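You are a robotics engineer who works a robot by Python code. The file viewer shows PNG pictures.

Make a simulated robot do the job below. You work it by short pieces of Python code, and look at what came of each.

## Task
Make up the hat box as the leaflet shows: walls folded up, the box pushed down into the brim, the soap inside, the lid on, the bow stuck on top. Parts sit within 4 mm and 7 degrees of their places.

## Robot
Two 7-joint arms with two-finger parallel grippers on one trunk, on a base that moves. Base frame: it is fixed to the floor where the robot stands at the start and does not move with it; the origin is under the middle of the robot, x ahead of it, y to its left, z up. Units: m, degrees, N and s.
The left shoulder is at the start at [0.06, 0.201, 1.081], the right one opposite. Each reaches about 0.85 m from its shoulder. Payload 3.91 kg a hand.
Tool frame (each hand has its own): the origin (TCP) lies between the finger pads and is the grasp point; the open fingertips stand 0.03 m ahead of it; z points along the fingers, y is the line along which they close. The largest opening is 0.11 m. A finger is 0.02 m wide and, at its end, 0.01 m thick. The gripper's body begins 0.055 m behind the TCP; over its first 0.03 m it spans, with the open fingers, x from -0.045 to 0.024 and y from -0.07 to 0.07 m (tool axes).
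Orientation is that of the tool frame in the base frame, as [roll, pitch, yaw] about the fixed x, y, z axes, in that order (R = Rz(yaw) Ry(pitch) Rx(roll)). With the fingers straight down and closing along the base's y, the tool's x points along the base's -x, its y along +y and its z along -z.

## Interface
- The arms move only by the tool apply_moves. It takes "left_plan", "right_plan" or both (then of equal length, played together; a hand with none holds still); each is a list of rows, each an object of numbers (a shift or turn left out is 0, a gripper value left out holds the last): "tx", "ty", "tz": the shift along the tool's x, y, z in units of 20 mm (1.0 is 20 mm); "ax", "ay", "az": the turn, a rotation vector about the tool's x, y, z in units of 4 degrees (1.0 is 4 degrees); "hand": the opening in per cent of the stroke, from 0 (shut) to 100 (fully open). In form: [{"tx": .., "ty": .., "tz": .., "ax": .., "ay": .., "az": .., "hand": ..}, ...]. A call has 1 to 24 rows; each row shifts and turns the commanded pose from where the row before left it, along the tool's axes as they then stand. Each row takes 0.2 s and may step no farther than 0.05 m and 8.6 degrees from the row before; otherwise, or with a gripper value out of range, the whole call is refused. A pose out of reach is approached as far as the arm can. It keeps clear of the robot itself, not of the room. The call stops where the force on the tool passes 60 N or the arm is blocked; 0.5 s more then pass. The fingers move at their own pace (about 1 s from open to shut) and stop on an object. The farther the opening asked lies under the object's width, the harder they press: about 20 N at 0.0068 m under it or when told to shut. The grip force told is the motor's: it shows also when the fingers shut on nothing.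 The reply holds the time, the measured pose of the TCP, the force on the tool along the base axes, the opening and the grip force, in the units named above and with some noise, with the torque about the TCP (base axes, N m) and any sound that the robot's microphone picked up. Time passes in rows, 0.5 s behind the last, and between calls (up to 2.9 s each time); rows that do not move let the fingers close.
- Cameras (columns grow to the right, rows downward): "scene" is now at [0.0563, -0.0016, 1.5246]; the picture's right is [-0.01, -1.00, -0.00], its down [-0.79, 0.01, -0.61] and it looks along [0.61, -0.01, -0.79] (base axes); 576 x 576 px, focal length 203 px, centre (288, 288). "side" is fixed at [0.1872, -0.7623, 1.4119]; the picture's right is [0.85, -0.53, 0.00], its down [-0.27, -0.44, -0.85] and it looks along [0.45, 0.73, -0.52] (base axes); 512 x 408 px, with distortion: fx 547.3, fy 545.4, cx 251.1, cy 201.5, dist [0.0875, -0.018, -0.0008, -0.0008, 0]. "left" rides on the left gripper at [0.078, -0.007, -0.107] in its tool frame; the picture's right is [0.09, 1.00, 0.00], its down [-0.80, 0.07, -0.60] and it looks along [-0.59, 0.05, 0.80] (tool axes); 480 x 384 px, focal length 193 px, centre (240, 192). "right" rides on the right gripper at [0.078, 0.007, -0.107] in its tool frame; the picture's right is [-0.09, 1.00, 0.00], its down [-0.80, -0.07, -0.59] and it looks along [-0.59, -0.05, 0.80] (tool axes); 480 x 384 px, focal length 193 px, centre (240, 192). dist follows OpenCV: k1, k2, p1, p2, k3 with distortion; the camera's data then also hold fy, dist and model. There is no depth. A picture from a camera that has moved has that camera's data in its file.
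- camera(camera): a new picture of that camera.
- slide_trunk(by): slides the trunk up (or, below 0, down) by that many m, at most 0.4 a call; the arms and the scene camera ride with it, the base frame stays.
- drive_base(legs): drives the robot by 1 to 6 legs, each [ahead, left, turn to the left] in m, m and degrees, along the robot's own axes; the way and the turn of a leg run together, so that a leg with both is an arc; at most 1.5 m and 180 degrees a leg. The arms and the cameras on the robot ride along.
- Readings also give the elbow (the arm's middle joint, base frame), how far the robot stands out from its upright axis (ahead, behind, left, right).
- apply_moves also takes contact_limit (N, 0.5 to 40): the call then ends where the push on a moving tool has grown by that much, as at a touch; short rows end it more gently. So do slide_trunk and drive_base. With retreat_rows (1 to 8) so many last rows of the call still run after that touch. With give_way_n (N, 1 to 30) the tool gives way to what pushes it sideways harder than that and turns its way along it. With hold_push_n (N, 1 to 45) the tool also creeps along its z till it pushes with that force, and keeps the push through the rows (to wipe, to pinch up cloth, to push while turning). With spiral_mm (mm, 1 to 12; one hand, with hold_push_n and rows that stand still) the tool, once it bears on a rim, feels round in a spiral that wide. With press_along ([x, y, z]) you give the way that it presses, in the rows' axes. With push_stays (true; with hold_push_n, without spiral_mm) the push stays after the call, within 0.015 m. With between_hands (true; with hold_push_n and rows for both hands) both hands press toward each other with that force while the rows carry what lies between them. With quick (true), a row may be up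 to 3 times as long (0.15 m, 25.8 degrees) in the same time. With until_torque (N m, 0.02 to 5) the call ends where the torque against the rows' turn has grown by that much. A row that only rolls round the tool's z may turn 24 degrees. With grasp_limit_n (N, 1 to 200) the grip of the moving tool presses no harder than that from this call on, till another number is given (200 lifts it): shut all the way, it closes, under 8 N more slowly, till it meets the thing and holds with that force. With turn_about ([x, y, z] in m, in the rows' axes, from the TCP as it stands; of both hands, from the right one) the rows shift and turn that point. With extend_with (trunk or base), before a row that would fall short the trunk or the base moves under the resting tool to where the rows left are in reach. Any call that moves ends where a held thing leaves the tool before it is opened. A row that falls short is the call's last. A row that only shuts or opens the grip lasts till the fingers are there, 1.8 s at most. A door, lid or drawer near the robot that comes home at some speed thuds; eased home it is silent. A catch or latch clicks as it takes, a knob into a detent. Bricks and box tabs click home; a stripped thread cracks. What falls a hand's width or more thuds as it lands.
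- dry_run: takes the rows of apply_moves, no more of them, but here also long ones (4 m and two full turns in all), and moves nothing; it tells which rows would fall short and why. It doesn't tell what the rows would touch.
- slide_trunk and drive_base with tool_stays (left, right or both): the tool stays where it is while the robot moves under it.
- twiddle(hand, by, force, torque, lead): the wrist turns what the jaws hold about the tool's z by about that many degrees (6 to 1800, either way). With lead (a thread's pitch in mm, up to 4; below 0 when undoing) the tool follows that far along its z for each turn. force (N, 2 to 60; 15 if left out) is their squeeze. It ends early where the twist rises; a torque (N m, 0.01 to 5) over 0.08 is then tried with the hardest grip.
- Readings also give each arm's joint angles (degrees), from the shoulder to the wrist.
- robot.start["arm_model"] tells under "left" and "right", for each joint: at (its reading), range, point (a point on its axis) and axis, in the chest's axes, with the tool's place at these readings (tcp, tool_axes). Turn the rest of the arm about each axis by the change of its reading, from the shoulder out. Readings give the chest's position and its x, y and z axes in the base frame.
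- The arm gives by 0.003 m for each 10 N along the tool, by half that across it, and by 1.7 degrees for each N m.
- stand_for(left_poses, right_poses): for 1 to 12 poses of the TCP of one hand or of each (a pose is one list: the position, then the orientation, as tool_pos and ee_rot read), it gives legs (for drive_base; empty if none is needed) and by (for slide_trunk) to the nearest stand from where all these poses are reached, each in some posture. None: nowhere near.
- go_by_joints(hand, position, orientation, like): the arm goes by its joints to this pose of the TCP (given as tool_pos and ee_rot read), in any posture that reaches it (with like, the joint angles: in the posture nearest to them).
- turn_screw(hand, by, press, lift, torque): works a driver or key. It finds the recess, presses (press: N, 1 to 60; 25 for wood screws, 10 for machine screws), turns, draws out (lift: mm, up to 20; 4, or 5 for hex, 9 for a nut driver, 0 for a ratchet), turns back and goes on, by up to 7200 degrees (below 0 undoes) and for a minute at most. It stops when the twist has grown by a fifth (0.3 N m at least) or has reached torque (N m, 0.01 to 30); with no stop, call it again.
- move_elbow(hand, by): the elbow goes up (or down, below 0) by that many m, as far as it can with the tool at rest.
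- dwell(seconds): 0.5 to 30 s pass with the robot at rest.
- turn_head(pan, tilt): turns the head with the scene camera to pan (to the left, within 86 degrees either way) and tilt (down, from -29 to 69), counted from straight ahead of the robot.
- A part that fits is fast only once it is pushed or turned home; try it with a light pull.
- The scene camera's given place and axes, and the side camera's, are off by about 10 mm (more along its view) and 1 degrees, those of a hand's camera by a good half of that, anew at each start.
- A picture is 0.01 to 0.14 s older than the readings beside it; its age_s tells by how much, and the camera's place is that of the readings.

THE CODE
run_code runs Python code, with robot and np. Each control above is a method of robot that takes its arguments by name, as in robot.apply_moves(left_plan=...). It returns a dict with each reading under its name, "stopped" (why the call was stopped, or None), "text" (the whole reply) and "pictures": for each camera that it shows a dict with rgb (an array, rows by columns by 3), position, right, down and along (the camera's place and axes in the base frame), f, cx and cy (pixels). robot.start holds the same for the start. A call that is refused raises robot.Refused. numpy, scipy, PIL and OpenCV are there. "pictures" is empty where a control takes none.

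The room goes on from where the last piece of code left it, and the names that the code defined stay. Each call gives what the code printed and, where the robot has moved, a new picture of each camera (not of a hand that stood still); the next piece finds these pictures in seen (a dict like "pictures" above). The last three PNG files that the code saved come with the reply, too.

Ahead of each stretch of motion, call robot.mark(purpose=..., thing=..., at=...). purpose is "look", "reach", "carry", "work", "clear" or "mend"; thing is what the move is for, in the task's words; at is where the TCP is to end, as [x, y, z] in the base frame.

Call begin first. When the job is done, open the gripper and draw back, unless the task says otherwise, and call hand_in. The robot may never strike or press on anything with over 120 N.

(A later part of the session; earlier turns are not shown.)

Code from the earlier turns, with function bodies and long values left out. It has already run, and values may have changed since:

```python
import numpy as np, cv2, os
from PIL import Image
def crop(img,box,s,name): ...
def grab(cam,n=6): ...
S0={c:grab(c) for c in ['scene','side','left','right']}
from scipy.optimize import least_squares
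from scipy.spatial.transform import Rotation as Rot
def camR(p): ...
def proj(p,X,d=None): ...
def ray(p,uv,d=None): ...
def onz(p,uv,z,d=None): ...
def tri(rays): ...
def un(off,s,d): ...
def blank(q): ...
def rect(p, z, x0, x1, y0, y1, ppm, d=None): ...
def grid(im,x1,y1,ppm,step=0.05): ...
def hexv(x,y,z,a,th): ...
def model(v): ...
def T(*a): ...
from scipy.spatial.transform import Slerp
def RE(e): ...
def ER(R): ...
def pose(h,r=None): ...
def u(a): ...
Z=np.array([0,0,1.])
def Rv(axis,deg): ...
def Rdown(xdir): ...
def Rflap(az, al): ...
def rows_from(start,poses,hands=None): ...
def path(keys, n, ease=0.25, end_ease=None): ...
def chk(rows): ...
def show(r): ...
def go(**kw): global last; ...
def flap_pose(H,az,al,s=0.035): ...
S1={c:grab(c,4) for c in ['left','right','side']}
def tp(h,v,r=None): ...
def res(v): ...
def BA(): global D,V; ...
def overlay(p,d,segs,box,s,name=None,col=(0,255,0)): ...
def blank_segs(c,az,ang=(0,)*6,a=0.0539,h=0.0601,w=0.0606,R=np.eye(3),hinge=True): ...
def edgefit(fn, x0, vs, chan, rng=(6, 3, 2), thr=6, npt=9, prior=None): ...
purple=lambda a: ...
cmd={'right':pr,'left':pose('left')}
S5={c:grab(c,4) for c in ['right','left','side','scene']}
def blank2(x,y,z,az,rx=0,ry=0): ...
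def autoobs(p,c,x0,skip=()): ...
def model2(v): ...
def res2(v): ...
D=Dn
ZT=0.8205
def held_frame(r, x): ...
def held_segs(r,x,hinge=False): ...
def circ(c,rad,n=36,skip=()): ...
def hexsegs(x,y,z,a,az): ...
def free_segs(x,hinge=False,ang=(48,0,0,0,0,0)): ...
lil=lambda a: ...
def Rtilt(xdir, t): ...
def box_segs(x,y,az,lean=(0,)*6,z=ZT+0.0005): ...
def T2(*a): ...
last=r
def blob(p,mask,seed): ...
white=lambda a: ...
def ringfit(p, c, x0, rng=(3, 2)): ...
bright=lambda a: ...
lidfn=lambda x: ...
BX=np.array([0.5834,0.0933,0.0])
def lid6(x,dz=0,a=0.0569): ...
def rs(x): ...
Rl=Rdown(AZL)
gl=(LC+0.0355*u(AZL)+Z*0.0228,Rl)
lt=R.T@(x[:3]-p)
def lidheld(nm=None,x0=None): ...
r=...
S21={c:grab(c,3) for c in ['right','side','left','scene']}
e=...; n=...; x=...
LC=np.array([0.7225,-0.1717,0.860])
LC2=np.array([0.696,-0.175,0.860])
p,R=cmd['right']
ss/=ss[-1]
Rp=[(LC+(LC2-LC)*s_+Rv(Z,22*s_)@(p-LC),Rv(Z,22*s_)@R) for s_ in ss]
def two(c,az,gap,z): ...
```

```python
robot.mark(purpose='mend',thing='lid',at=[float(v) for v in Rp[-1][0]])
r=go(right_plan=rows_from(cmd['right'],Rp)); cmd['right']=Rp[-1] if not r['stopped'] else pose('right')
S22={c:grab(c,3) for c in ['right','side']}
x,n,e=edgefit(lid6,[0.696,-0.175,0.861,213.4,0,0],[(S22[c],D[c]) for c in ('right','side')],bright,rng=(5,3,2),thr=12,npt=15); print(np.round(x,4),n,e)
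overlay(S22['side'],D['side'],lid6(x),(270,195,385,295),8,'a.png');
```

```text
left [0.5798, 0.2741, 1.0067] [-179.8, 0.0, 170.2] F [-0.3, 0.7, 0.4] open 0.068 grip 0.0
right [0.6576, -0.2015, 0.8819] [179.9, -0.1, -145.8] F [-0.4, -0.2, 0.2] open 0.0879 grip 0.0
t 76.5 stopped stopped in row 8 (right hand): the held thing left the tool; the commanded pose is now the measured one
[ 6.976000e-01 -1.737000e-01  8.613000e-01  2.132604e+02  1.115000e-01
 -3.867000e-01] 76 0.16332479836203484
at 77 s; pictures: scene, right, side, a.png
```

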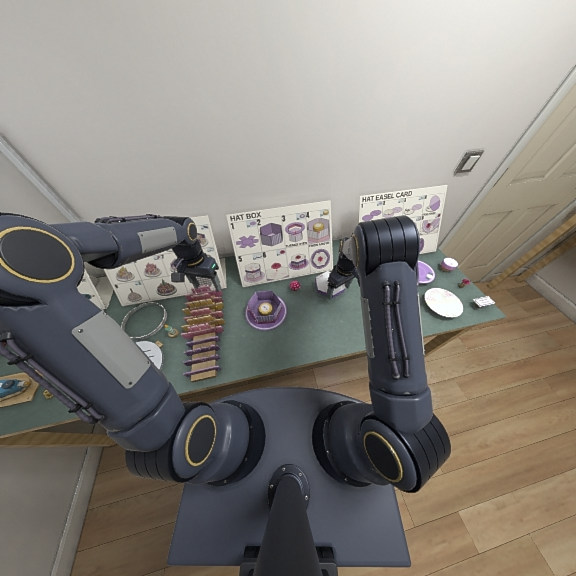

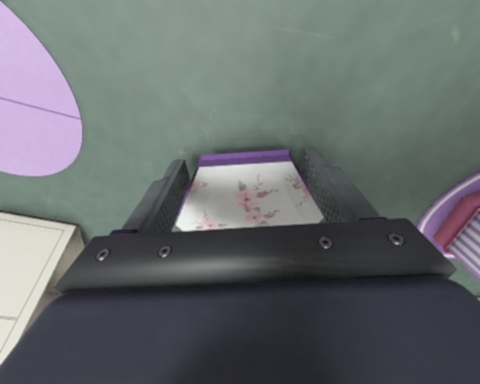

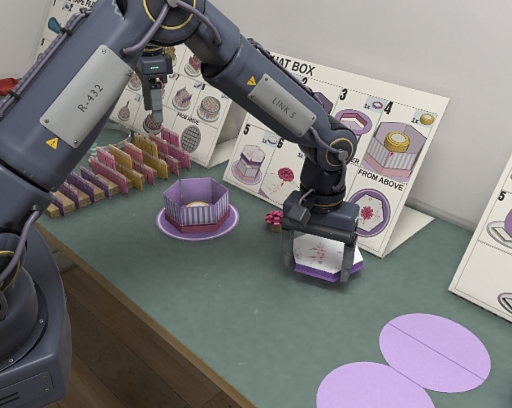

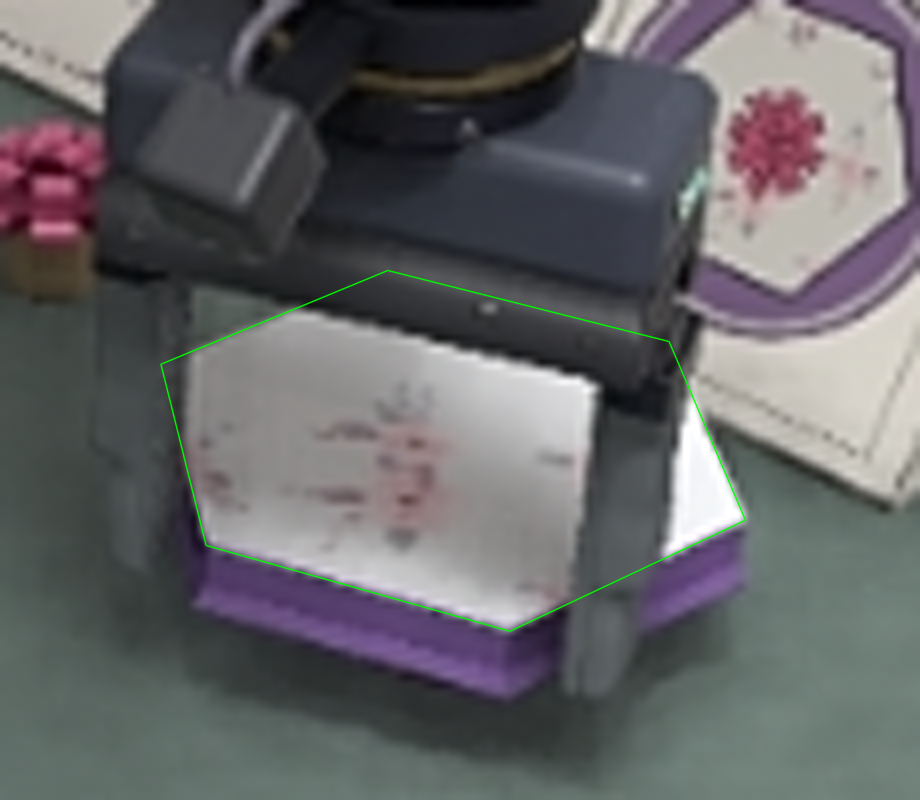

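```python
LC=np.array([0.6976,-0.174,0.860]); AZS=93.3
gL,gR=two(LC,AZS,0.005,0.868); hL,hR=two(LC,AZS,0.012,0.905)
p,R=cmd['right']; cmd['left']=pose('left')
kR=[(p,R),(p+0.004*u(214)+Z*0.024,R),(hR[0]+np.array([-0.012,0.004,0.008]),Rdown(AZS+180-8)),hR]
kL=[cmd['left'],(np.array([0.665,0.02,0.965]),Rdown(112)),(hL[0]+np.array([-0.004,0.02,0.02]),Rdown(AZS+1.5)),hL,gL]
Lp=path(kL,24,0.2,0.4)
Rp=path(kR,16,0.3,0.25); Rp+=path([hR,gR],8,0.3,0.5)
rl=rows_from(cmd['left'],Lp,[27]*24); rr=rows_from(cmd['right'],Rp,[None]*5+[27]*19)
t=robot.dry_run(left_plan=rl,right_plan=rr)['text']; print(chk(rl),chk(rr),t)
print(np.round([np.r_[a[0],b[0]] for a,b in zip(Lp,Rp)],3))
if t.startswith('every'):
    robot.mark(purpose='reach',thing='lid',at=[float(v) for v in gR[0]])
    r=go(left_plan=rl,right_plan=rr); cmd['left']=gL; cmd['right']=gR; print(gL[0],gR[0],r['left_joint angles'],r['right_joint angles'])
```

```text
(np.float64(0.0301), np.float64(5.21)) (np.float64(0.0126), np.float64(5.45)) every row is in reach
[[ 0.581  0.272  1.007  0.657 -0.202  0.886]
 [ 0.583  0.266  1.007  0.655 -0.203  0.898]
 [ 0.587  0.256  1.006  0.654 -0.204  0.906]
 [ 0.593  0.241  1.006  0.655 -0.207  0.908]
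 [ 0.601  0.221  1.004  0.656 -0.212  0.909]
 [ 0.608  0.2    1.001  0.659 -0.217  0.91 ]
 [ 0.616  0.177  0.998  0.662 -0.222  0.911]
 [ 0.624  0.155  0.994  0.666 -0.228  0.912]
 [ 0.631  0.131  0.99   0.671 -0.234  0.912]
 [ 0.639  0.108  0.985  0.676 -0.239  0.913]
 [ 0.646  0.084  0.98   0.682 -0.244  0.913]
 [ 0.654  0.059  0.974  0.687 -0.249  0.913]
 [ 0.661  0.034  0.969  0.693 -0.252  0.912]
 [ 0.668  0.009  0.962  0.698 -0.253  0.909]
 [ 0.676 -0.019  0.953  0.701 -0.254  0.906]
 [ 0.682 -0.044  0.942  0.702 -0.255  0.905]
 [ 0.687 -0.065  0.931  0.702 -0.254  0.903]
 [ 0.691 -0.081  0.919  0.702 -0.253  0.899]
 [ 0.693 -0.093  0.906  0.702 -0.252  0.891]
 [ 0.693 -0.097  0.894  0.702 -0.25   0.883]
 [ 0.693 -0.099  0.883  0.702 -0.249  0.877]
 [ 0.693 -0.1    0.875  0.702 -0.248  0.872]
 [ 0.693 -0.1    0.87   0.702 -0.248  0.869]
 [ 0.693 -0.1    0.868  0.702 -0.248  0.868]]
left [0.6943, -0.1008, 0.868] [-179.9, -0.4, 93.1] F [0.3, -0.3, -0.1] open 0.0302 grip 0.0
right [0.7028, -0.2487, 0.8688] [179.8, 0.2, -86.7] F [-0.5, -0.4, 0.0] open 0.0297 grip 0.1
t 82.0 stopped None
[ 0.69335753 -0.10042221  0.868     ] [ 0.70184247 -0.24757779  0.868     ] [-24.6, 80.4, 10.6, 42.4, -30.5, 70.3, -45.9] [-7.7, 58.0, -23.5, 69.3, -0.2, 53.2, -98.2]
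at 82 s; pictures: scene, right, left, side
```

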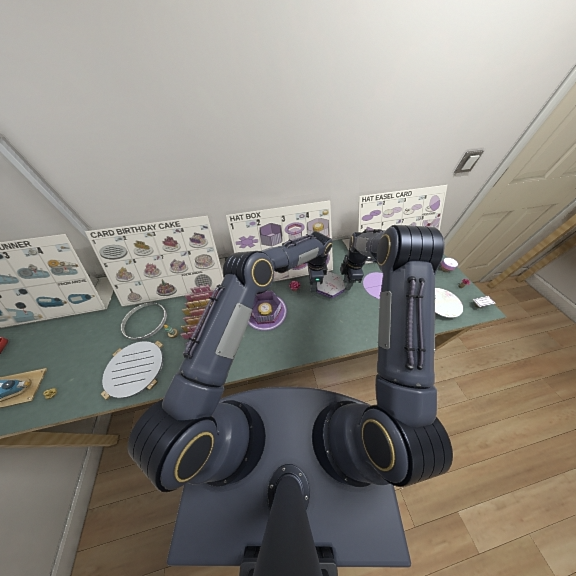

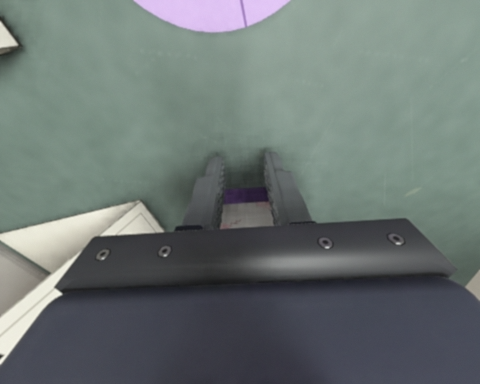

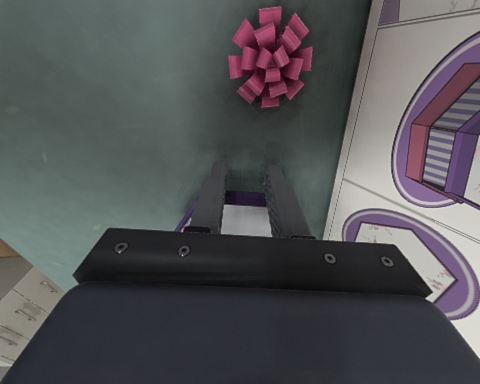

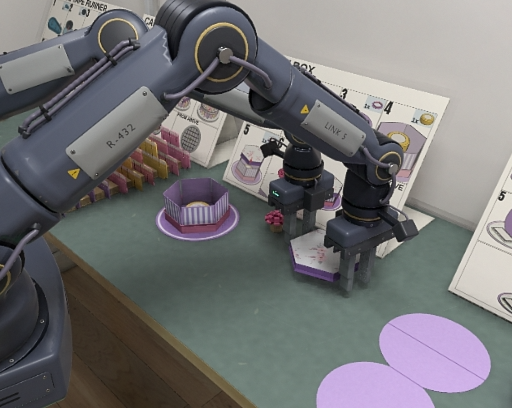

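```python
S23={c:grab(c,3) for c in ['left','right']}; r23=last
g2L,g2R=two(LC,AZS,0.0015,0.868)
robot.mark(purpose='reach',thing='lid',at=[float(v) for v in g2R[0]])
r=go(left_plan=rows_from(cmd['left'],path([gL,g2L],3),[10]*3),right_plan=rows_from(cmd['right'],path([gR,g2R],3),[10]*3)); cmd['left']=g2L; cmd['right']=g2R
try:
    r=go(left_plan=[dict(tz=0.)]*5,right_plan=[dict(tz=0.)]*5,hold_push_n=7,between_hands=True); print(r['text'])
except robot.Refused as ex: print('refused',ex)
```

```text
left [0.6944, -0.1019, 0.8693] [-179.8, -0.4, 93.1] F [0.1, -0.2, -0.6] open 0.011 grip 0.0
right [0.6996, -0.2447, 0.8672] [180.0, 0.1, -86.7] F [-0.5, 0.7, -0.2] open 0.012 grip 0.0
t 82.9 stopped None
left [0.6949, -0.1064, 0.8709] [-179.9, -0.9, 93.2] F [-0.6, 6.1, 0.3] open 0.011 grip 0.0
right [0.701, -0.2425, 0.866] [179.7, -0.1, -86.9] F [0.3, -6.0, 0.8] open 0.0241 grip 0.1
t 84.9 stopped None
t: 84.9
left_tool_pos: [0.6949, -0.1064, 0.8709]
left_ee_rot: [-179.9, -0.9, 93.2]
left_wrist_force: [-0.6, 6.1, 0.3]
left_mean force: [-0.12, 5.83, 0.57]
left_wrist_torque: [0.16, 0.0, -0.03]
left_opening: 0.011
left_grasp_force: 0.0
left_joint angles: [-25.4, 81.4, 10.5, 40.3, -30.5, 71.7, -45.9]
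left_elbow: [0.4697, 0.0857, 1.1765]
right_tool_pos: [0.701, -0.2425, 0.866]
right_ee_rot: [179.7, -0.1, -86.9]
right_wrist_force: [0.3, -6.0, 0.8]
right_mean force: [0.39, -5.71, 0.22]
right_wrist_torque: [-0.13, -0.04, 0.02]
right_opening: 0.0241
right_grasp_force: 0.1
right_joint angles: [-8.4, 58.1, -23.6, 69.8, -0.4, 52.9, -97.1]
right_elbow: [0.4521, -0.2239, 1.2642]
left joints allow a turn about the tool's z of: [130.0, -230.0]
right joints allow a turn about the tool's z of: [300.0, -100.0]
trunk travel left (down, up): [-0.524, 0.066]
robot x, y, heading: [0.103, -0.0002, 0.1]
stands out: [0.651, 0.287, 0.294, 0.346]
chest position: [0.1097, -0.0012, 1.0813]
chest axes: [[1.0, 0.0011, -0.0029], [-0.0011, 1.0, 0.0008], [0.0029, -0.0008, 1.0]]
head pan, tilt: [-0.5, 52.2]
at 85 s; pictures: scene, right, left, side
```

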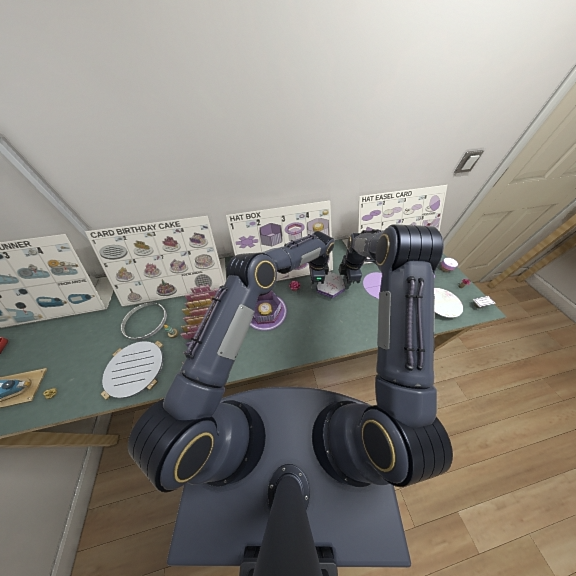

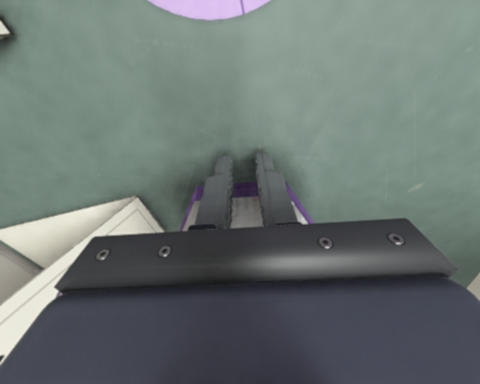

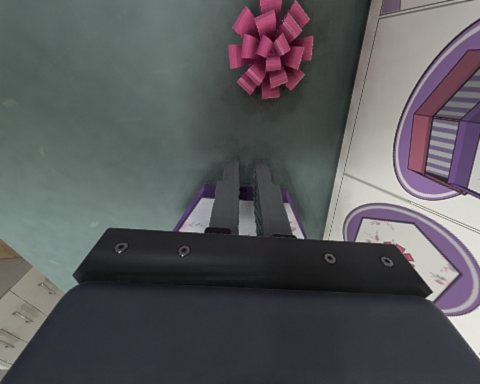

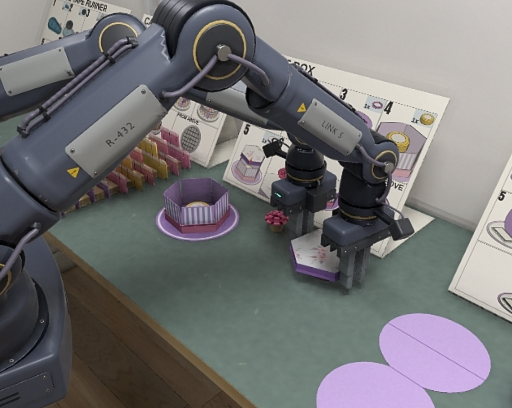

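```python
S24={c:grab(c,3) for c in ['left','right','side']}; r24=last
x,n,e=edgefit(lid6,[0.6976,-0.174,0.861,213.3,0,0],[(S24[c],D[c]) for c in ('left','right','side')],bright,rng=(3,2),thr=12,npt=15); print(np.round(x,4),n,e)
sg=lid6(x)+lid6(x,-0.0155,0.0587)
a=overlay(S24['left'],D['left'],sg,(160,140,330,240),6); b=overlay(S24['right'],D['right'],sg,(160,140,330,240),6); Image.fromarray(np.vstack([a,b])).save('a.png')
overlay(S24['side'],D['side'],sg,(270,195,385,300),8,'b.png');
```

```text
[ 6.987000e-01 -1.738000e-01  8.692000e-01  2.133228e+02  1.872900e+00
 -7.143700e+00] 29 0.09913252585530286
at 85 s; pictures: a.png, b.png
```

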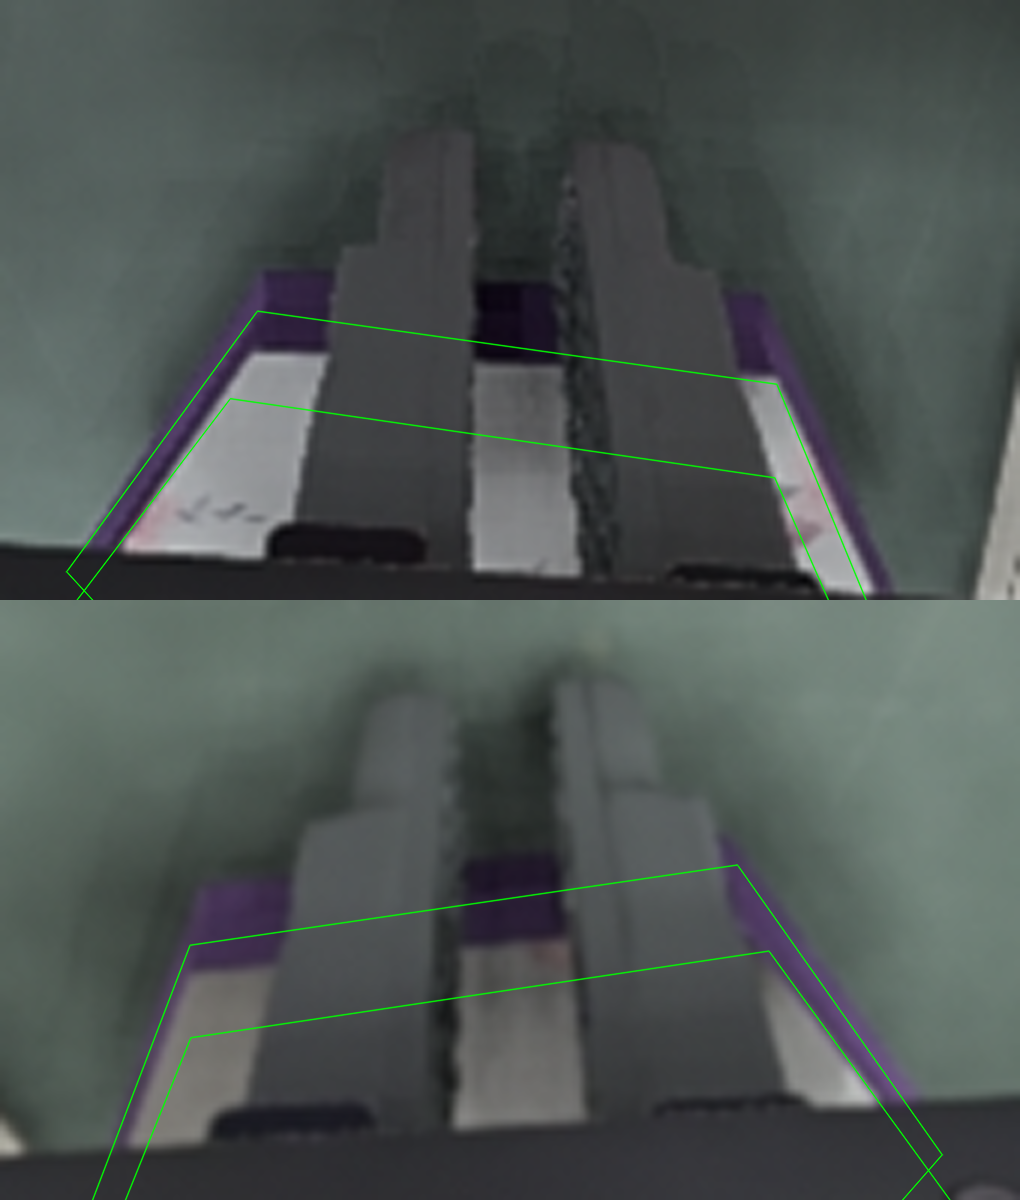

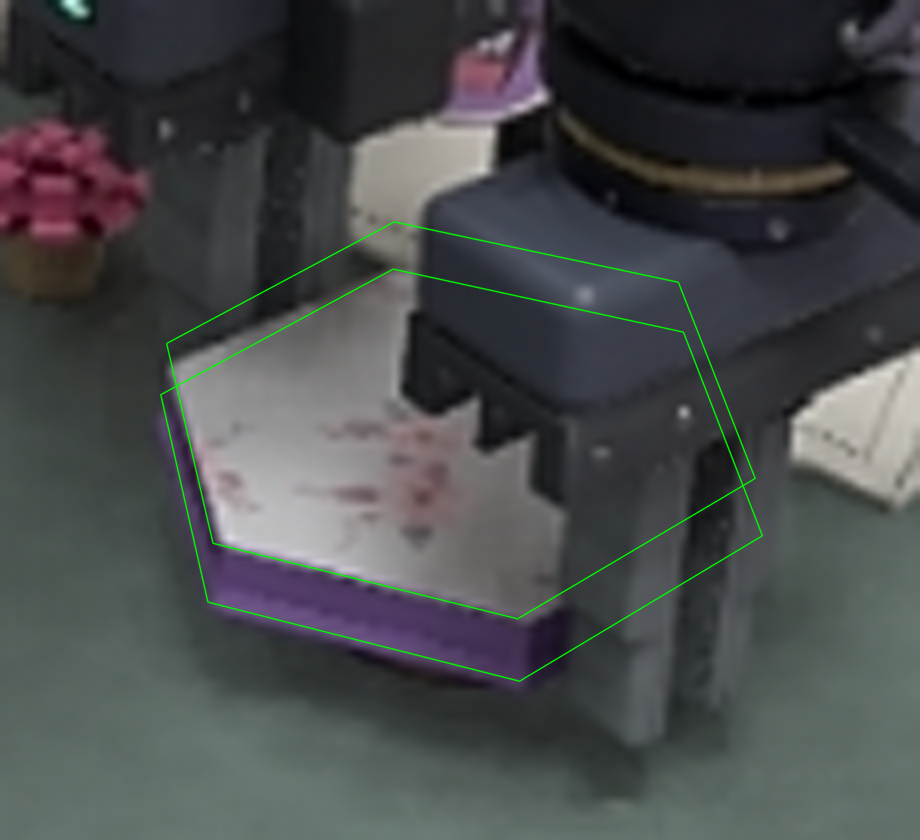

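```python
def lidV(x,ang,dz=0,a=0.0569):
    Q=Rot.from_euler('xyz',[x[4],x[5],0],degrees=True).as_matrix()
    return x[:3]+Q@(a/np.cos(np.pi/6)*u(x[3]+ang)+Z*dz)
def fitlid(pts,lns,x0,S,pri=None):
    # x[3]: azimuth of the face at the left hand; ang: vertex angle from it
    def rs(x):
        o=[]
        for c,ang,rim,uv in pts: o+=list(proj(S[c],lidV(x,ang,*((-0.0155,0.0585) if rim else ())),D[c])[0]-uv)
        for c,a1,a2,uv in lns:
            a,b=proj(S[c],np.array([lidV(x,a1),lidV(x,a2)]),D[c]); t=(b-a)/np.linalg.norm(b-a); w=uv-a; o.append(t[0]*w[1]-t[1]*w[0])
        if pri is not None: o+=list(pri(x))
        return np.array(o)
    s=least_squares(rs,x0); print(np.round(s.x,4),'res',np.round(s.fun,1)); return s.x
q=lambda u_,v_,o=(160,140),s_=6:np.array(o)+np.array([u_,v_])/s_
pts=[('left',30,0,q(252,352)),('left',-30,0,q(778,376)),('left',30,1,q(262,269)),('left',-30,1,q(768,293)),('right',210,0,q(189,372)),('right',210,1,q(200,286)),('right',150,1,q(726,235)),
     ('side',30,0,q(166,372,(270,195),8)),('side',90,0,q(222,545,(270,195),8)),('side',150,0,q(522,620,(270,195),8))]
lns=[('left',30,90,q(122,548)),('left',-30,-90,q(872,590)),('right',150,210,q(465,347)),('right',150,210,q(565,341)),('right',210,270,q(130,542)),('right',150,90,q(765,385)),('right',150,90,q(868,500))]
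XL=fitlid(pts,lns,[0.6976,-0.174,0.86,93.3,0,0],S24)
for h in ('left','right'):
    print(h,S24[h]['position'],tp(h,[0.078,0,-0.107]))
    p,R=pose(h); print('lid top centre in tool',np.round(R.T@(XL[:3]-p),4))
```

```text
[ 0.7016 -0.1718  0.8576 94.2402  0.6737  0.3486] res [ 0.9 -0.1 -1.1  0.   0.9  0.5 -1.8  0.7  0.1 -0.2  0.8  0.5 -1.6  1.9
  0.3 -0.6 -0.3  0.4  0.2  1.9 -0.4 -0.8  0.3 -0.  -0.8  0.8 -1.4]
left [ 0.6848 -0.0291  0.978 ] [ 0.69082674 -0.03019886  0.97911181]
lid top centre in tool [-0.0658  0.0031  0.0123]
right [ 0.6969 -0.3195  0.9736] [ 0.70576747 -0.32016897  0.97313451]
lid top centre in tool [-0.0706 -0.0045  0.0083]
at 85 s; pictures: none, as the robot has not moved
```

```python
cL=(pose('left')[0],Rdown(93.3)); cR=(pose('right')[0],Rdown(273.3))
LCc=np.array([0.7015,-0.1740,0.860]); LAZ=94.0
def both(keys,n,e1=0.3,e2=0.3):
    # keys: (lid centre, azimuth); rigid motion of both hands with the lid
    ps=path([(c,Rv(Z,a-LAZ)) for c,a in keys],n,e1,e2)
    L=[(c+Q@(cL[0]-LCc),Q@cL[1]) for c,Q in ps]; R_=[(c+Q@(cR[0]-LCc),Q@cR[1]) for c,Q in ps]
    return L,R_
def carry(keys,n,F=8,e1=0.3,e2=0.3,still=0,**kw):
    global cL,cR,LCc,LAZ
    L,R_=both([(LCc,LAZ)]+keys,n,e1,e2); L+=[L[-1]]*still; R_+=[R_[-1]]*still
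    rl,rr=rows_from(cL,L),rows_from(cR,R_); print(chk(rl),chk(rr))
    r=go(left_plan=rl,right_plan=rr,hold_push_n=F,between_hands=True,**kw)
    cL,cR=L[-1],R_[-1]; LCc,LAZ=np.array(keys[-1][0]),keys[-1][1]
    print('wanted',np.round(cL[0],4),np.round(cR[0],4)); return r
robot.mark(purpose='carry',thing='lid',at=[0.622,0.039,0.888])
r=carry([(LCc+Z*0.03,LAZ)],7,e1=0.5)
```

```text
(np.float64(0.0071), np.float64(0.0)) (np.float64(0.0071), np.float64(0.0))
left [0.6958, -0.1047, 0.8987] [180.0, -1.0, 93.4] F [0.5, 7.4, -0.2] open 0.0115 grip 0.5
right [0.6998, -0.2419, 0.8975] [179.9, -0.2, -86.8] F [-0.6, -7.7, 0.4] open 0.0118 grip 0.5
t 87.3 stopped None
wanted [ 0.6949 -0.1064  0.9009] [ 0.701  -0.2425  0.896 ]
at 87 s; pictures: scene, right, left, side
```

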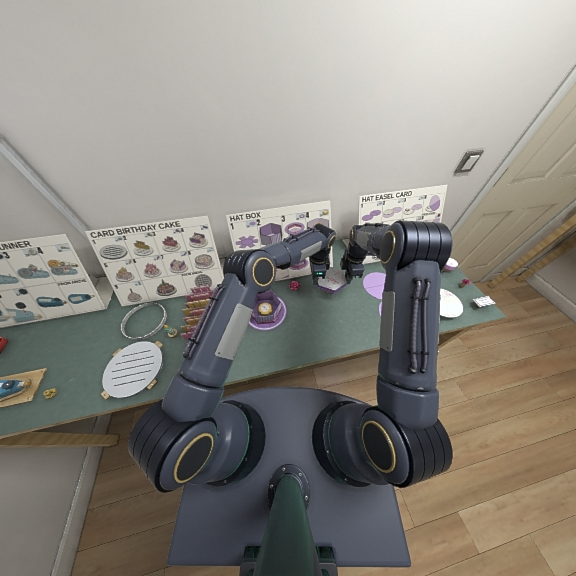

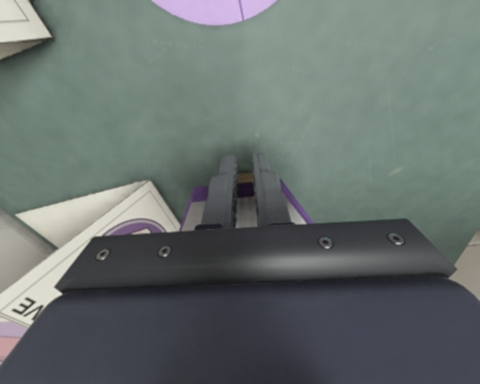

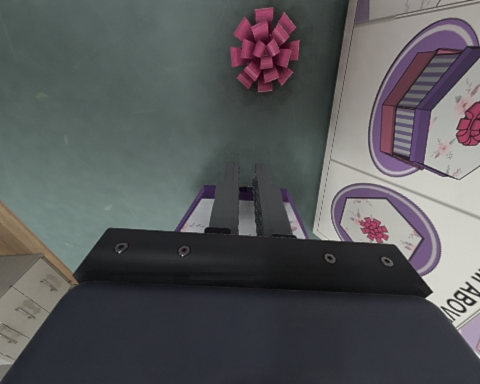

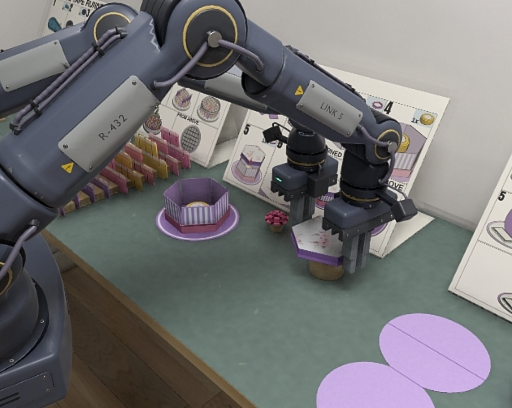

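```python
S25={c:grab(c,2) for c in ['left','right','side']}; r25=last
LCc=LCc+np.array([0.0012,0,0])
keys=[(np.array([0.694,-0.15,0.914]),96.5),(np.array([0.625,0.0,0.924]),114.5),(np.array([0.5834,0.0933,0.911]),125.8)]
L,R_=both([(LCc,LAZ)]+keys,24); t=robot.dry_run(left_plan=rows_from(cL,L),right_plan=rows_from(cR,R_))['text']; print(t)
if t.startswith('every'): r=carry(keys,24,e1=0.3,e2=0.35); print(r['left_joint angles'],r['right_joint angles'])
```

```text
every row is in reach
(np.float64(0.0202), np.float64(2.05)) (np.float64(0.0195), np.float64(2.05))
left [0.5523, 0.1287, 0.9203] [-179.8, 0.6, 125.2] F [-3.3, 7.3, -0.3] open 0.011 grip 0.0
right [0.6068, 0.0584, 0.9198] [-179.9, 0.6, -54.8] F [1.9, -7.0, -0.2] open 0.0114 grip 0.1
t 92.5 stopped None
wanted [0.5411 0.1466 0.9219] [0.6181 0.0342 0.917 ]
[-12.2, 37.5, 0.2, 106.0, -28.1, 44.2, -20.8] [-37.1, 59.3, -11.4, 76.7, -8.5, 55.0, -89.3]
at 92 s; pictures: scene, right, left, side
```

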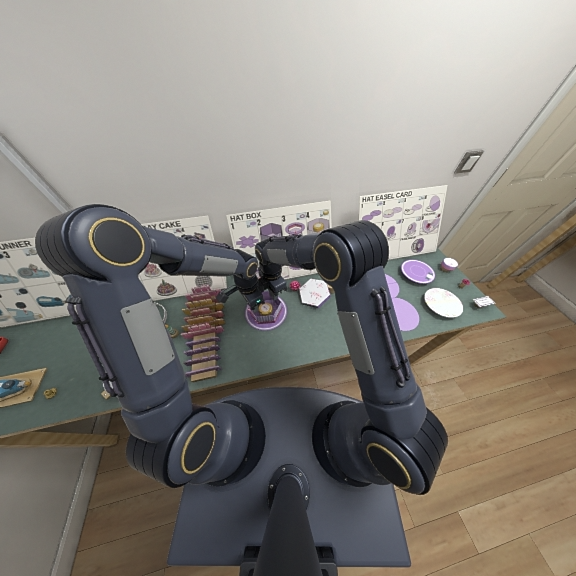

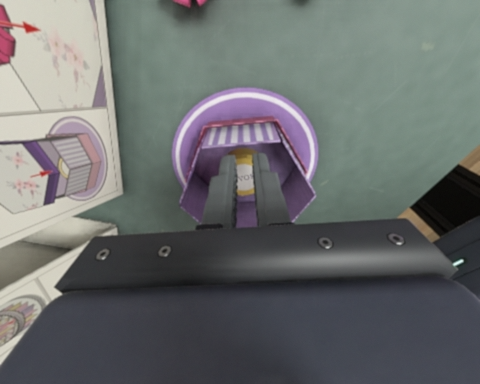

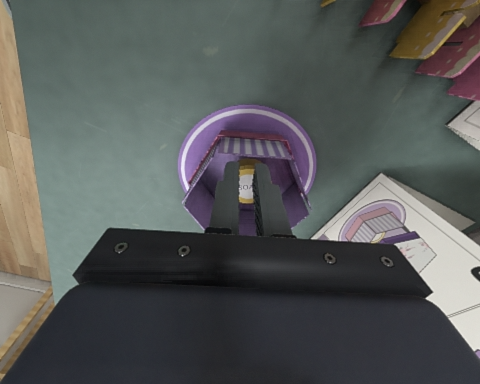

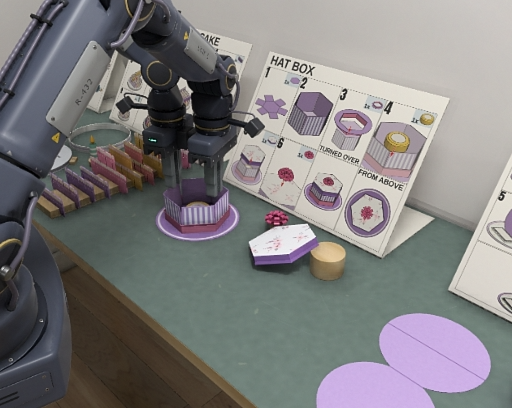

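```python
print(r['text'])
S26={c:grab(c,4) for c in ['left','right','side','scene']}; r26=last
crop(S26['side']['rgb'],(235,200,360,290),11,'a.png'); crop(S26['scene']['rgb'],(283,268,348,318),18,'b.png')
a=crop(S0['side']['rgb'],(255,200,300,240),12,'c.png'); b=crop(S26['side']['rgb'],(255,200,300,240),12,'c.png'); Image.fromarray(np.hstack([a,b])).save('c.png')
```

```text
t: 92.5
left_tool_pos: [0.5523, 0.1287, 0.9203]
left_ee_rot: [-179.8, 0.6, 125.2]
left_wrist_force: [-3.3, 7.3, -0.3]
left_wrist_torque: [-0.48, -0.16, 0.09]
left_opening: 0.011
left_grasp_force: 0.0
left_joint angles: [-12.2, 37.5, 0.2, 106.0, -28.1, 44.2, -20.8]
left_elbow: [0.3654, 0.2533, 1.3479]
right_tool_pos: [0.6068, 0.0584, 0.9198]
right_ee_rot: [-179.9, 0.6, -54.8]
right_wrist_force: [1.9, -7.0, -0.2]
right_wrist_torque: [0.51, 0.17, 0.08]
right_opening: 0.0114
right_grasp_force: 0.1
right_joint angles: [-37.1, 59.3, -11.4, 76.7, -8.5, 55.0, -89.3]
right_elbow: [0.3994, -0.0959, 1.3022]
left joints allow a turn about the tool's z of: [140.0, -140.0]
right joints allow a turn about the tool's z of: [130.0, -110.0]
trunk travel left (down, up): [-0.524, 0.066]
robot x, y, heading: [0.103, -0.0002, 0.1]
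stands out: [0.561, 0.287, 0.319, 0.298]
chest position: [0.1087, 0.0002, 1.0804]
chest axes: [[1.0, 0.0011, -0.0023], [-0.0011, 1.0, -0.0006], [0.0023, 0.0006, 1.0]]
head pan, tilt: [-0.5, 52.2]
at 92 s; pictures: a.png, b.png, c.png
```

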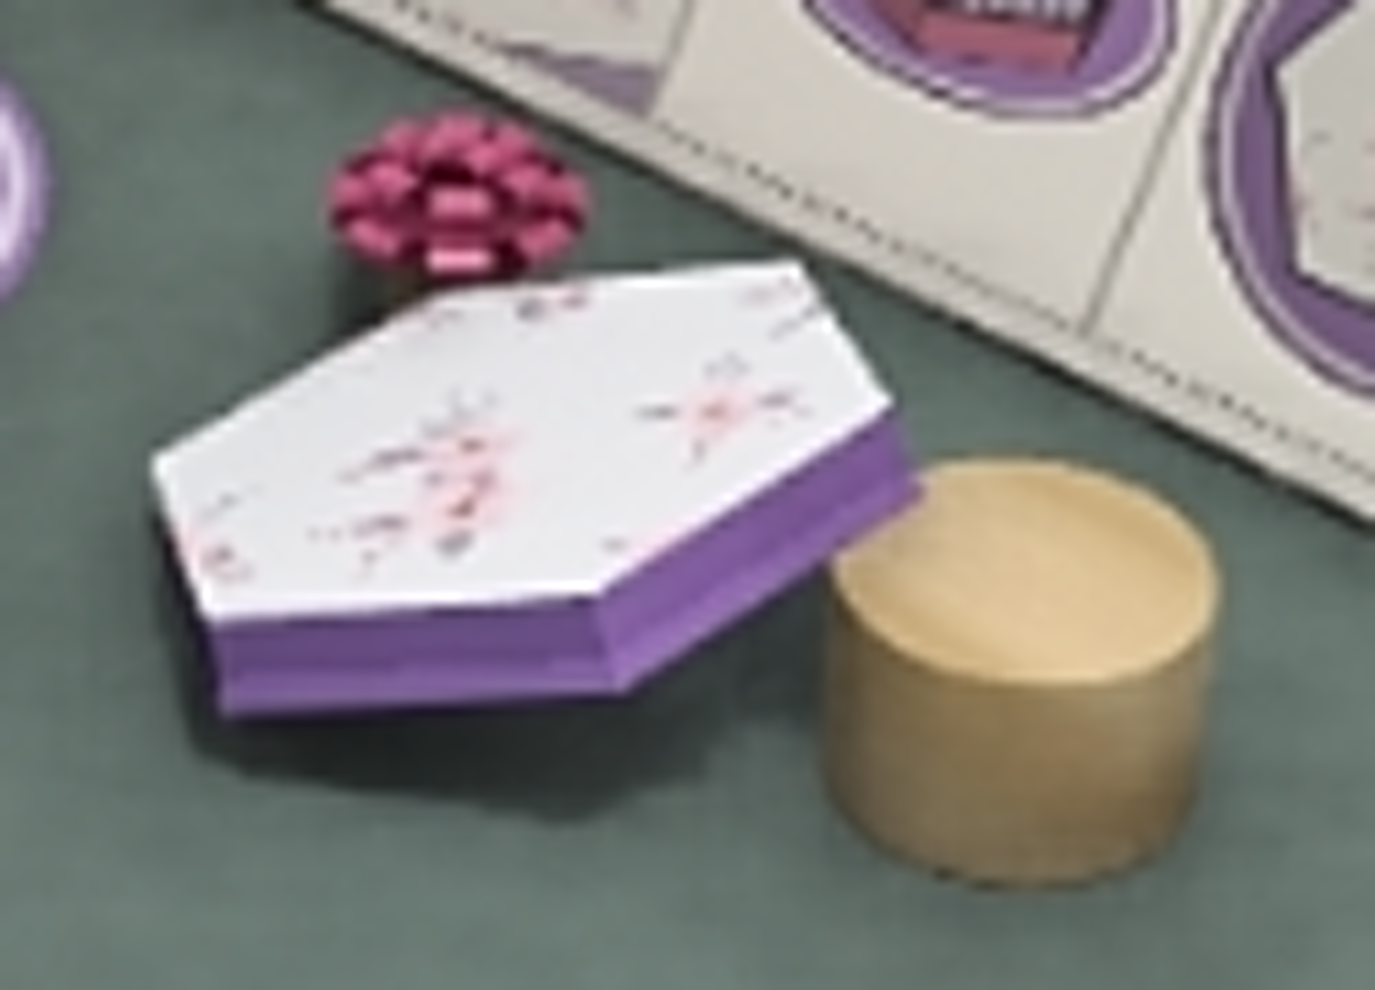

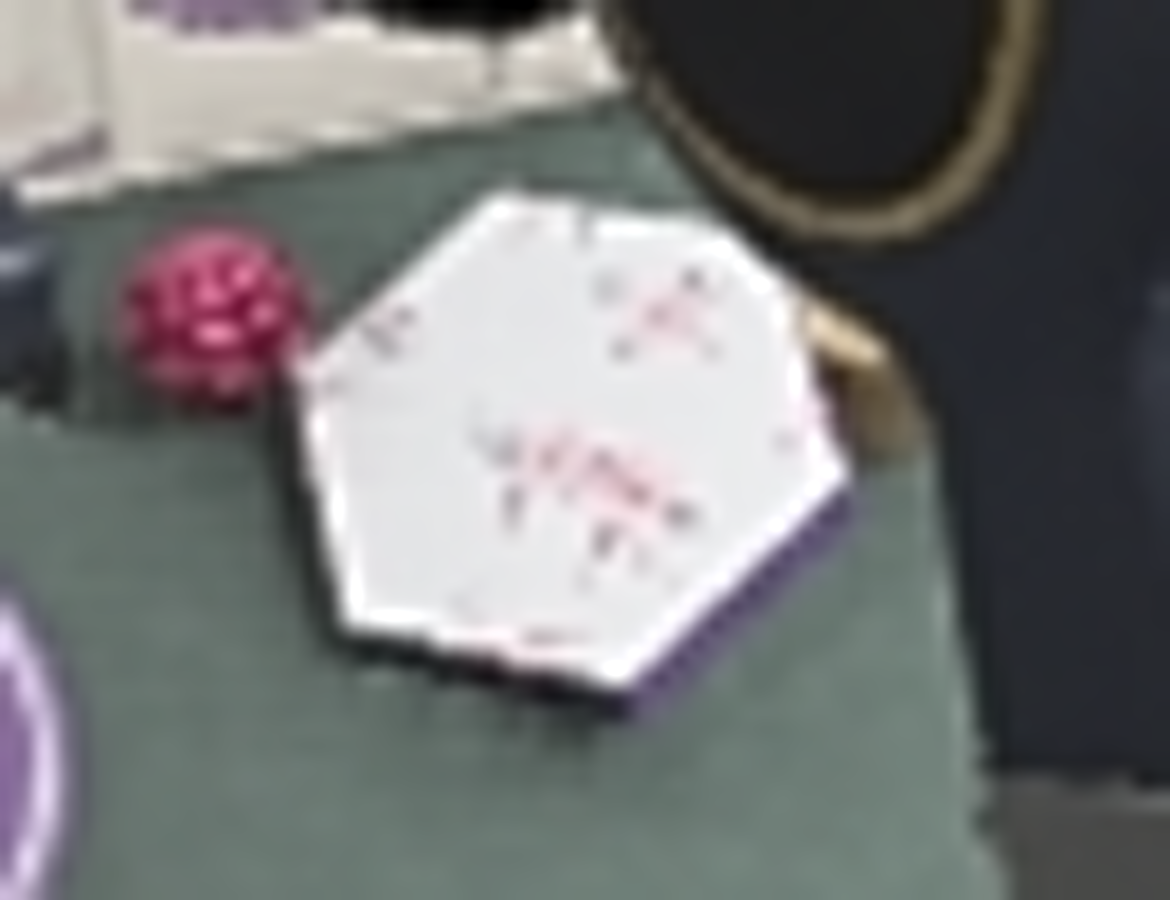

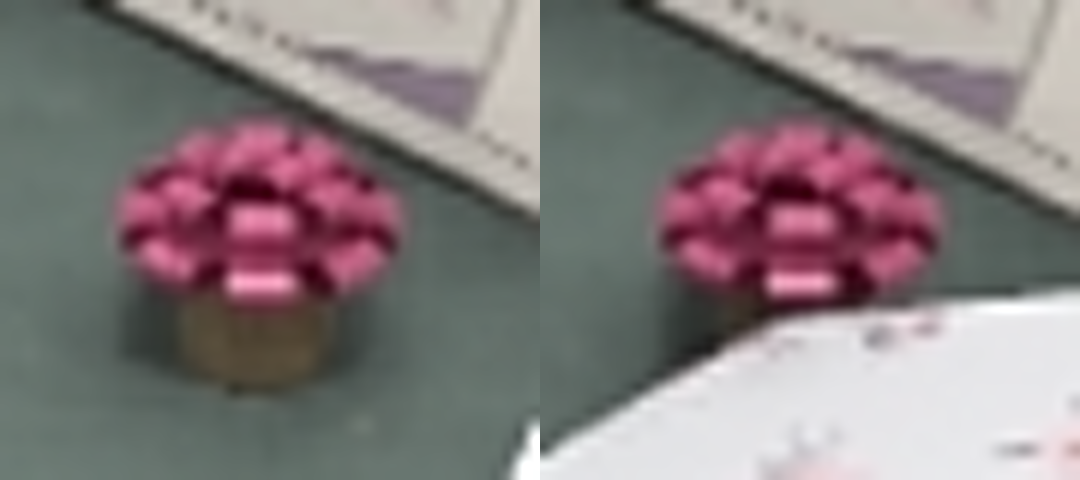

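```python
qs=lambda a,b:q(a,b,(235,200),11); qc=lambda a,b:q(a,b,(283,268),18)
pts=[('side',30,0,qs(150,462)),('side',90,0,qs(212,618)),('side',150,0,qs(598,592)),('side',210,0,qs(893,402)),('side',270,0,qs(801,261)),('side',330,0,qs(445,295)),
     ('side',90,1,qs(222,717)),('side',150,1,qs(627,692)),('side',210,1,qs(925,490)),
     ('scene',30,0,qc(345,628)),('scene',90,0,qc(622,690)),('scene',150,0,qc(850,478)),('scene',270,0,qc(503,190)),('scene',330,0,qc(293,372))]
XL=fitlid(pts,[],[0.66,-0.1,0.855,110,-15,-8],S26)
for a in range(30,360,60): print(a,round((XL[3]+a)%360),np.round(lidV(XL,a),4),np.round(lidV(XL,a,-0.0155,0.0587),4))
Q=Rot.from_euler('xyz',[XL[4],XL[5],0],degrees=True).as_matrix(); nrm=Q@Z; print('normal',nrm,np.degrees(np.arccos(nrm[2])),np.degrees(np.arctan2(nrm[1],nrm[0])))
print('riser top centre',onz(S26['side'],qs(1026,571),0.859,D['side']),'r',np.linalg.norm(onz(S26['side'],qs(832,565),0.859,D['side'])-onz(S26['side'],qs(1220,578),0.859,D['side']))/2)
X,e=T2(('side',S0['side'],(145,180),9,(1186,335)),('left',S23['left'],(0,0),1,(266,56)),('left',S5['left'],(120,35),7,(150,1090))); print('bow',X,e)
for nm,p in (('L',S26['left']),('R',S26['right'])):
    print(nm,ringfit(p,'left' if nm=='L' else 'right',[0.5834,0.0933,0.8208],rng=(2,1.5)))
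```

```text
[  0.655   -0.1021   0.8557  99.4413 -17.0071  -8.5914] res [ 0.3  0.2 -0.3  0.3 -0.3  0.3  0.3  0.2 -0.3  0.  -0.3 -0.1  0.4 -0.4
 -0.4 -0.3  0.4 -0.   0.2 -0.4  0.3 -0.4 -0.3  0.2 -0.2 -0.   0.2  0.2]
30 129 [ 0.616  -0.0536  0.8348] [ 0.617  -0.0566  0.8195]
90 189 [ 0.5905 -0.1124  0.8492] [ 0.5907 -0.1173  0.8343]
150 249 [ 0.6295 -0.1609  0.8701] [ 0.6309 -0.1673  0.8559]
210 309 [ 0.6941 -0.1506  0.8766] [ 0.6975 -0.1567  0.8626]
270 9 [ 0.7196 -0.0918  0.8623] [ 0.7239 -0.096   0.8479]
330 69 [ 0.6805 -0.0433  0.8414] [ 0.6836 -0.046   0.8263]
normal [-0.14285346  0.29248952  0.94553835] 18.996519692343973 116.03113341810199
riser top centre [ 0.70014787 -0.17798099  0.859     ] r 0.03012974540384015
bow [ 0.69364161 -0.02378661  0.8479459 ] [0.0028717608553635197, 0.003964158018175917, 0.0029888220232502337]
L (array([0.5835928 , 0.09575283, 0.82076541]), 170, 0.29556369266883453)
R (array([0.58155671, 0.09193029, 0.81894062]), 173, 0.23227385780692195)
at 92 s; pictures: none, as the robot has not moved
```

```python
def lidframe(x,az_off=0):
    Q=Rot.from_euler('xyz',[x[4],x[5],0],degrees=True).as_matrix()@Rv(Z,x[3]+az_off); return np.array(x[:3]),Q   # x axis: toward the left hand
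VT=6.0; BEL=0.008; OFF=-0.009
def hands_at(c,Q,gap=0,up=0,off=None,vt=None):
    off=OFF if off is None else off; vt=VT if vt is None else vt; out=[]
    for sgn,az in ((1,0),(-1,180)):
        R=Rtilt(az,vt); rim=np.array([sgn*(0.0587+gap),off,-0.0155+up])
        p=rim+R[:,0]*0.010-R[:,2]*(0.03-BEL)
        out.append((c+Q@p,Q@R))
    return out
cLid,QLid=lidframe(XL,-60)
cmd['left']=(pose('left')[0]+0.001*u(305),Rdown(125.1)); cmd['right']=(pose('right')[0]+0.001*u(125),Rdown(305.1))
hv=hands_at(cLid,QLid,0.012,0.04); gp=hands_at(cLid,QLid,0.0,0)
for h_,g_ in zip(hv,gp): print(np.round(h_[0],4),np.round(g_[0],4),np.round(ER(g_[1]),1),'tip',np.round(g_[0]+0.03*g_[1][:,2],4))
Qb=Rv(Z,65.8); cB=np.array([0.583,0.0935,0.881])
def interp_frames(keys,n,e1=0.3,e2=0.3): return path(keys,n,e1,e2)
# way there: the hands part, then go round each other
M0=(cmd['left'][0]+cmd['right'][0])/2
sepL=(cmd['left'][0]+0.028*u(125)+Z*0.008,Rtilt(123,2)); sepR=(cmd['right'][0]+0.028*u(305)+Z*0.008,Rtilt(303,2))
Qm=Slerp([0,1],Rot.from_matrix([Rv(Z,123),QLid]))(0.55).as_matrix()
mid=hands_at(np.array([0.615,-0.02,0.925]),Qm,0.015,0)
Lp=path([cmd['left'],sepL],4,0.6,0.01)+path([sepL,mid[0],hv[0]],20,0.15,0.3); Rp=path([cmd['right'],sepR],4,0.6,0.01)+path([sepR,mid[1],hv[1]],20,0.15,0.3)
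rl=rows_from(cmd['left'],Lp,[0]*24); rr=rows_from(cmd['right'],Rp,[0]*24); print(chk(rl),chk(rr),robot.dry_run(left_plan=rl,right_plan=rr)['text'])
print(np.round([np.r_[a[0]+0.03*a[1][:,2],b[0]+0.03*b[1][:,2],np.linalg.norm(a[0]-b[0])] for a,b in zip(Lp,Rp)],3))
seq=[(sepL,sepR),mid,hv,gp,hands_at(cLid+nrm*0.03,QLid),hands_at(np.array([0.635,-0.06,0.915]),Rv(Z,48)),hands_at(cB+Z*0.03,Qb),hands_at(cB,Qb),hands_at(cB,Qb,0.012,0.04)]
print(robot.dry_run(left_plan=rows_from(cmd['left'],[s_[0] for s_ in seq]),right_plan=rows_from(cmd['right'],[s_[1] for s_ in seq]))['text'])
```

```text
[ 0.7196 -0.0451  0.8958] [ 0.7158 -0.0641  0.8588] [161.2   9.6  35.6] tip [ 0.7176 -0.0747  0.8308]
[ 0.5883 -0.1459  0.9071] [ 0.6035 -0.1503  0.8685] [-161.4    1.8 -140.6] tip [ 0.6102 -0.1571  0.8401]
(np.float64(0.0196), np.float64(5.64)) (np.float64(0.0206), np.float64(5.54)) every row is in reach
[[ 0.552  0.13   0.891  0.607  0.058  0.89   0.091]
 [ 0.548  0.134  0.893  0.611  0.053  0.892  0.103]
 [ 0.543  0.142  0.895  0.616  0.045  0.895  0.123]
 [ 0.537  0.15   0.898  0.622  0.037  0.898  0.143]
 [ 0.54   0.149  0.898  0.621  0.033  0.899  0.143]
 [ 0.546  0.144  0.898  0.621  0.022  0.901  0.145]
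 [ 0.558  0.137  0.898  0.619  0.005  0.903  0.149]
 [ 0.571  0.127  0.898  0.617 -0.016  0.906  0.154]
 [ 0.584  0.117  0.898  0.616 -0.035  0.908  0.159]
 [ 0.597  0.106  0.897  0.614 -0.053  0.909  0.164]
 [ 0.609  0.094  0.896  0.612 -0.069  0.91   0.168]
 [ 0.622  0.082  0.896  0.611 -0.083  0.91   0.171]
 [ 0.634  0.069  0.895  0.609 -0.095  0.911  0.173]
 [ 0.646  0.056  0.894  0.607 -0.106  0.911  0.173]
 [ 0.657  0.042  0.893  0.606 -0.115  0.91   0.173]
 [ 0.668  0.028  0.89   0.604 -0.124  0.907  0.172]
 [ 0.679  0.013  0.887  0.602 -0.132  0.904  0.171]
 [ 0.69  -0.003  0.883  0.601 -0.139  0.899  0.17 ]
 [ 0.7   -0.019  0.879  0.599 -0.145  0.893  0.168]
 [ 0.708 -0.032  0.875  0.598 -0.148  0.888  0.167]
 [ 0.714 -0.042  0.872  0.596 -0.151  0.884  0.167]
 [ 0.718 -0.05   0.87   0.596 -0.152  0.881  0.166]
 [ 0.72  -0.054  0.868  0.595 -0.153  0.879  0.166]
 [ 0.721 -0.056  0.868  0.595 -0.153  0.879  0.166]]
every row is in reach
at 92 s; pictures: scene, side
```

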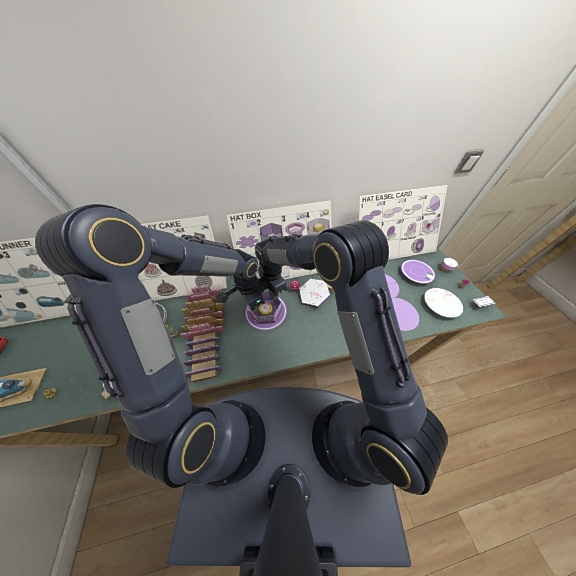

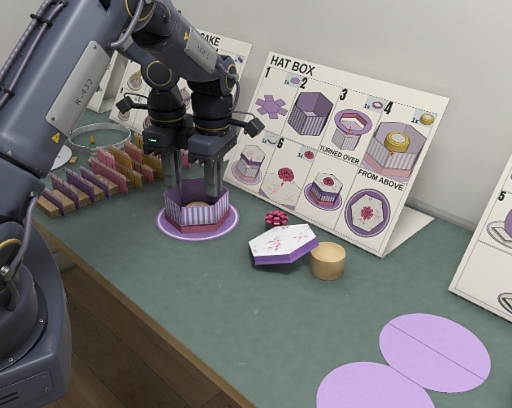

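```python
A=onz(S0['side'],(280+915/9,220+350/9),ZT,D['side']); B=onz(S0['side'],(145+705/9,180+5/9),ZT,D['side']); Ct,_=T2(('side',S0['side'],(215,40),5,(1173,291)),('scene',S0['scene'],(230,170),5,(485,87)))
nl=np.cross(B-A,Ct-A); nl/=np.linalg.norm(nl); nl*=-np.sign(nl[0]); print(A,B,Ct,nl)
hull=np.array([[x_,y_,z_] for x_,z_ in ((0.112,-0.12),(0.094,-0.096),(0.1,-0.15)) for y_ in (-0.02,0.02)]+[[x_,y_,-0.055] for x_ in (-0.045,0.024) for y_ in (-0.07,0.07)])
def lclear(ps): return min(float(((p+hull@R.T-A)@nl).min()) for p,R in ps)
print('leaflet clearance',lclear(Lp),lclear([gp[0]]),lclear([hands_at(cLid,QLid,0.006,0)[0]]))
if lclear(Lp)>0.012:
    robot.mark(purpose='mend',thing='lid',at=[float(v) for v in gp[1][0]])
    r=go(left_plan=rl,right_plan=rr); cmd['left'],cmd['right']=hv; print(np.round(hv[0][0],4),np.round(ER(hv[0][1]),1),np.round(hv[1][0],4),np.round(ER(hv[1][1]),1),r['left_joint angles'],r['right_joint angles'])
```

```text
[ 0.805087   -0.20356906  0.8205    ] [0.70329852 0.20244916 0.8205    ] [ 0.94557672 -0.16799202  1.08560985] [-0.85111311 -0.21337346  0.47966471]
leaflet clearance 0.022773857229600084 0.012296729724673947 0.007280966779976295
left [0.7194, -0.0499, 0.8961] [161.3, 9.7, 35.6] F [-0.8, -0.9, -1.2] open 0.0002 grip 15.2
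right [0.5881, -0.1463, 0.9054] [-161.8, 1.8, -140.4] F [0.3, 0.9, -0.4] open 0.0002 grip 6.4
t 97.7 stopped None
[ 0.7196 -0.0451  0.8958] [161.2   9.6  35.6] [ 0.5883 -0.1459  0.9071] [-161.4    1.8 -140.6] [-3.8, 71.1, 30.7, 58.2, -35.9, 55.5, -108.3] [-50.0, 53.4, -47.6, 107.0, 2.2, 27.3, -25.6]
at 98 s; pictures: scene, right, left, side
```

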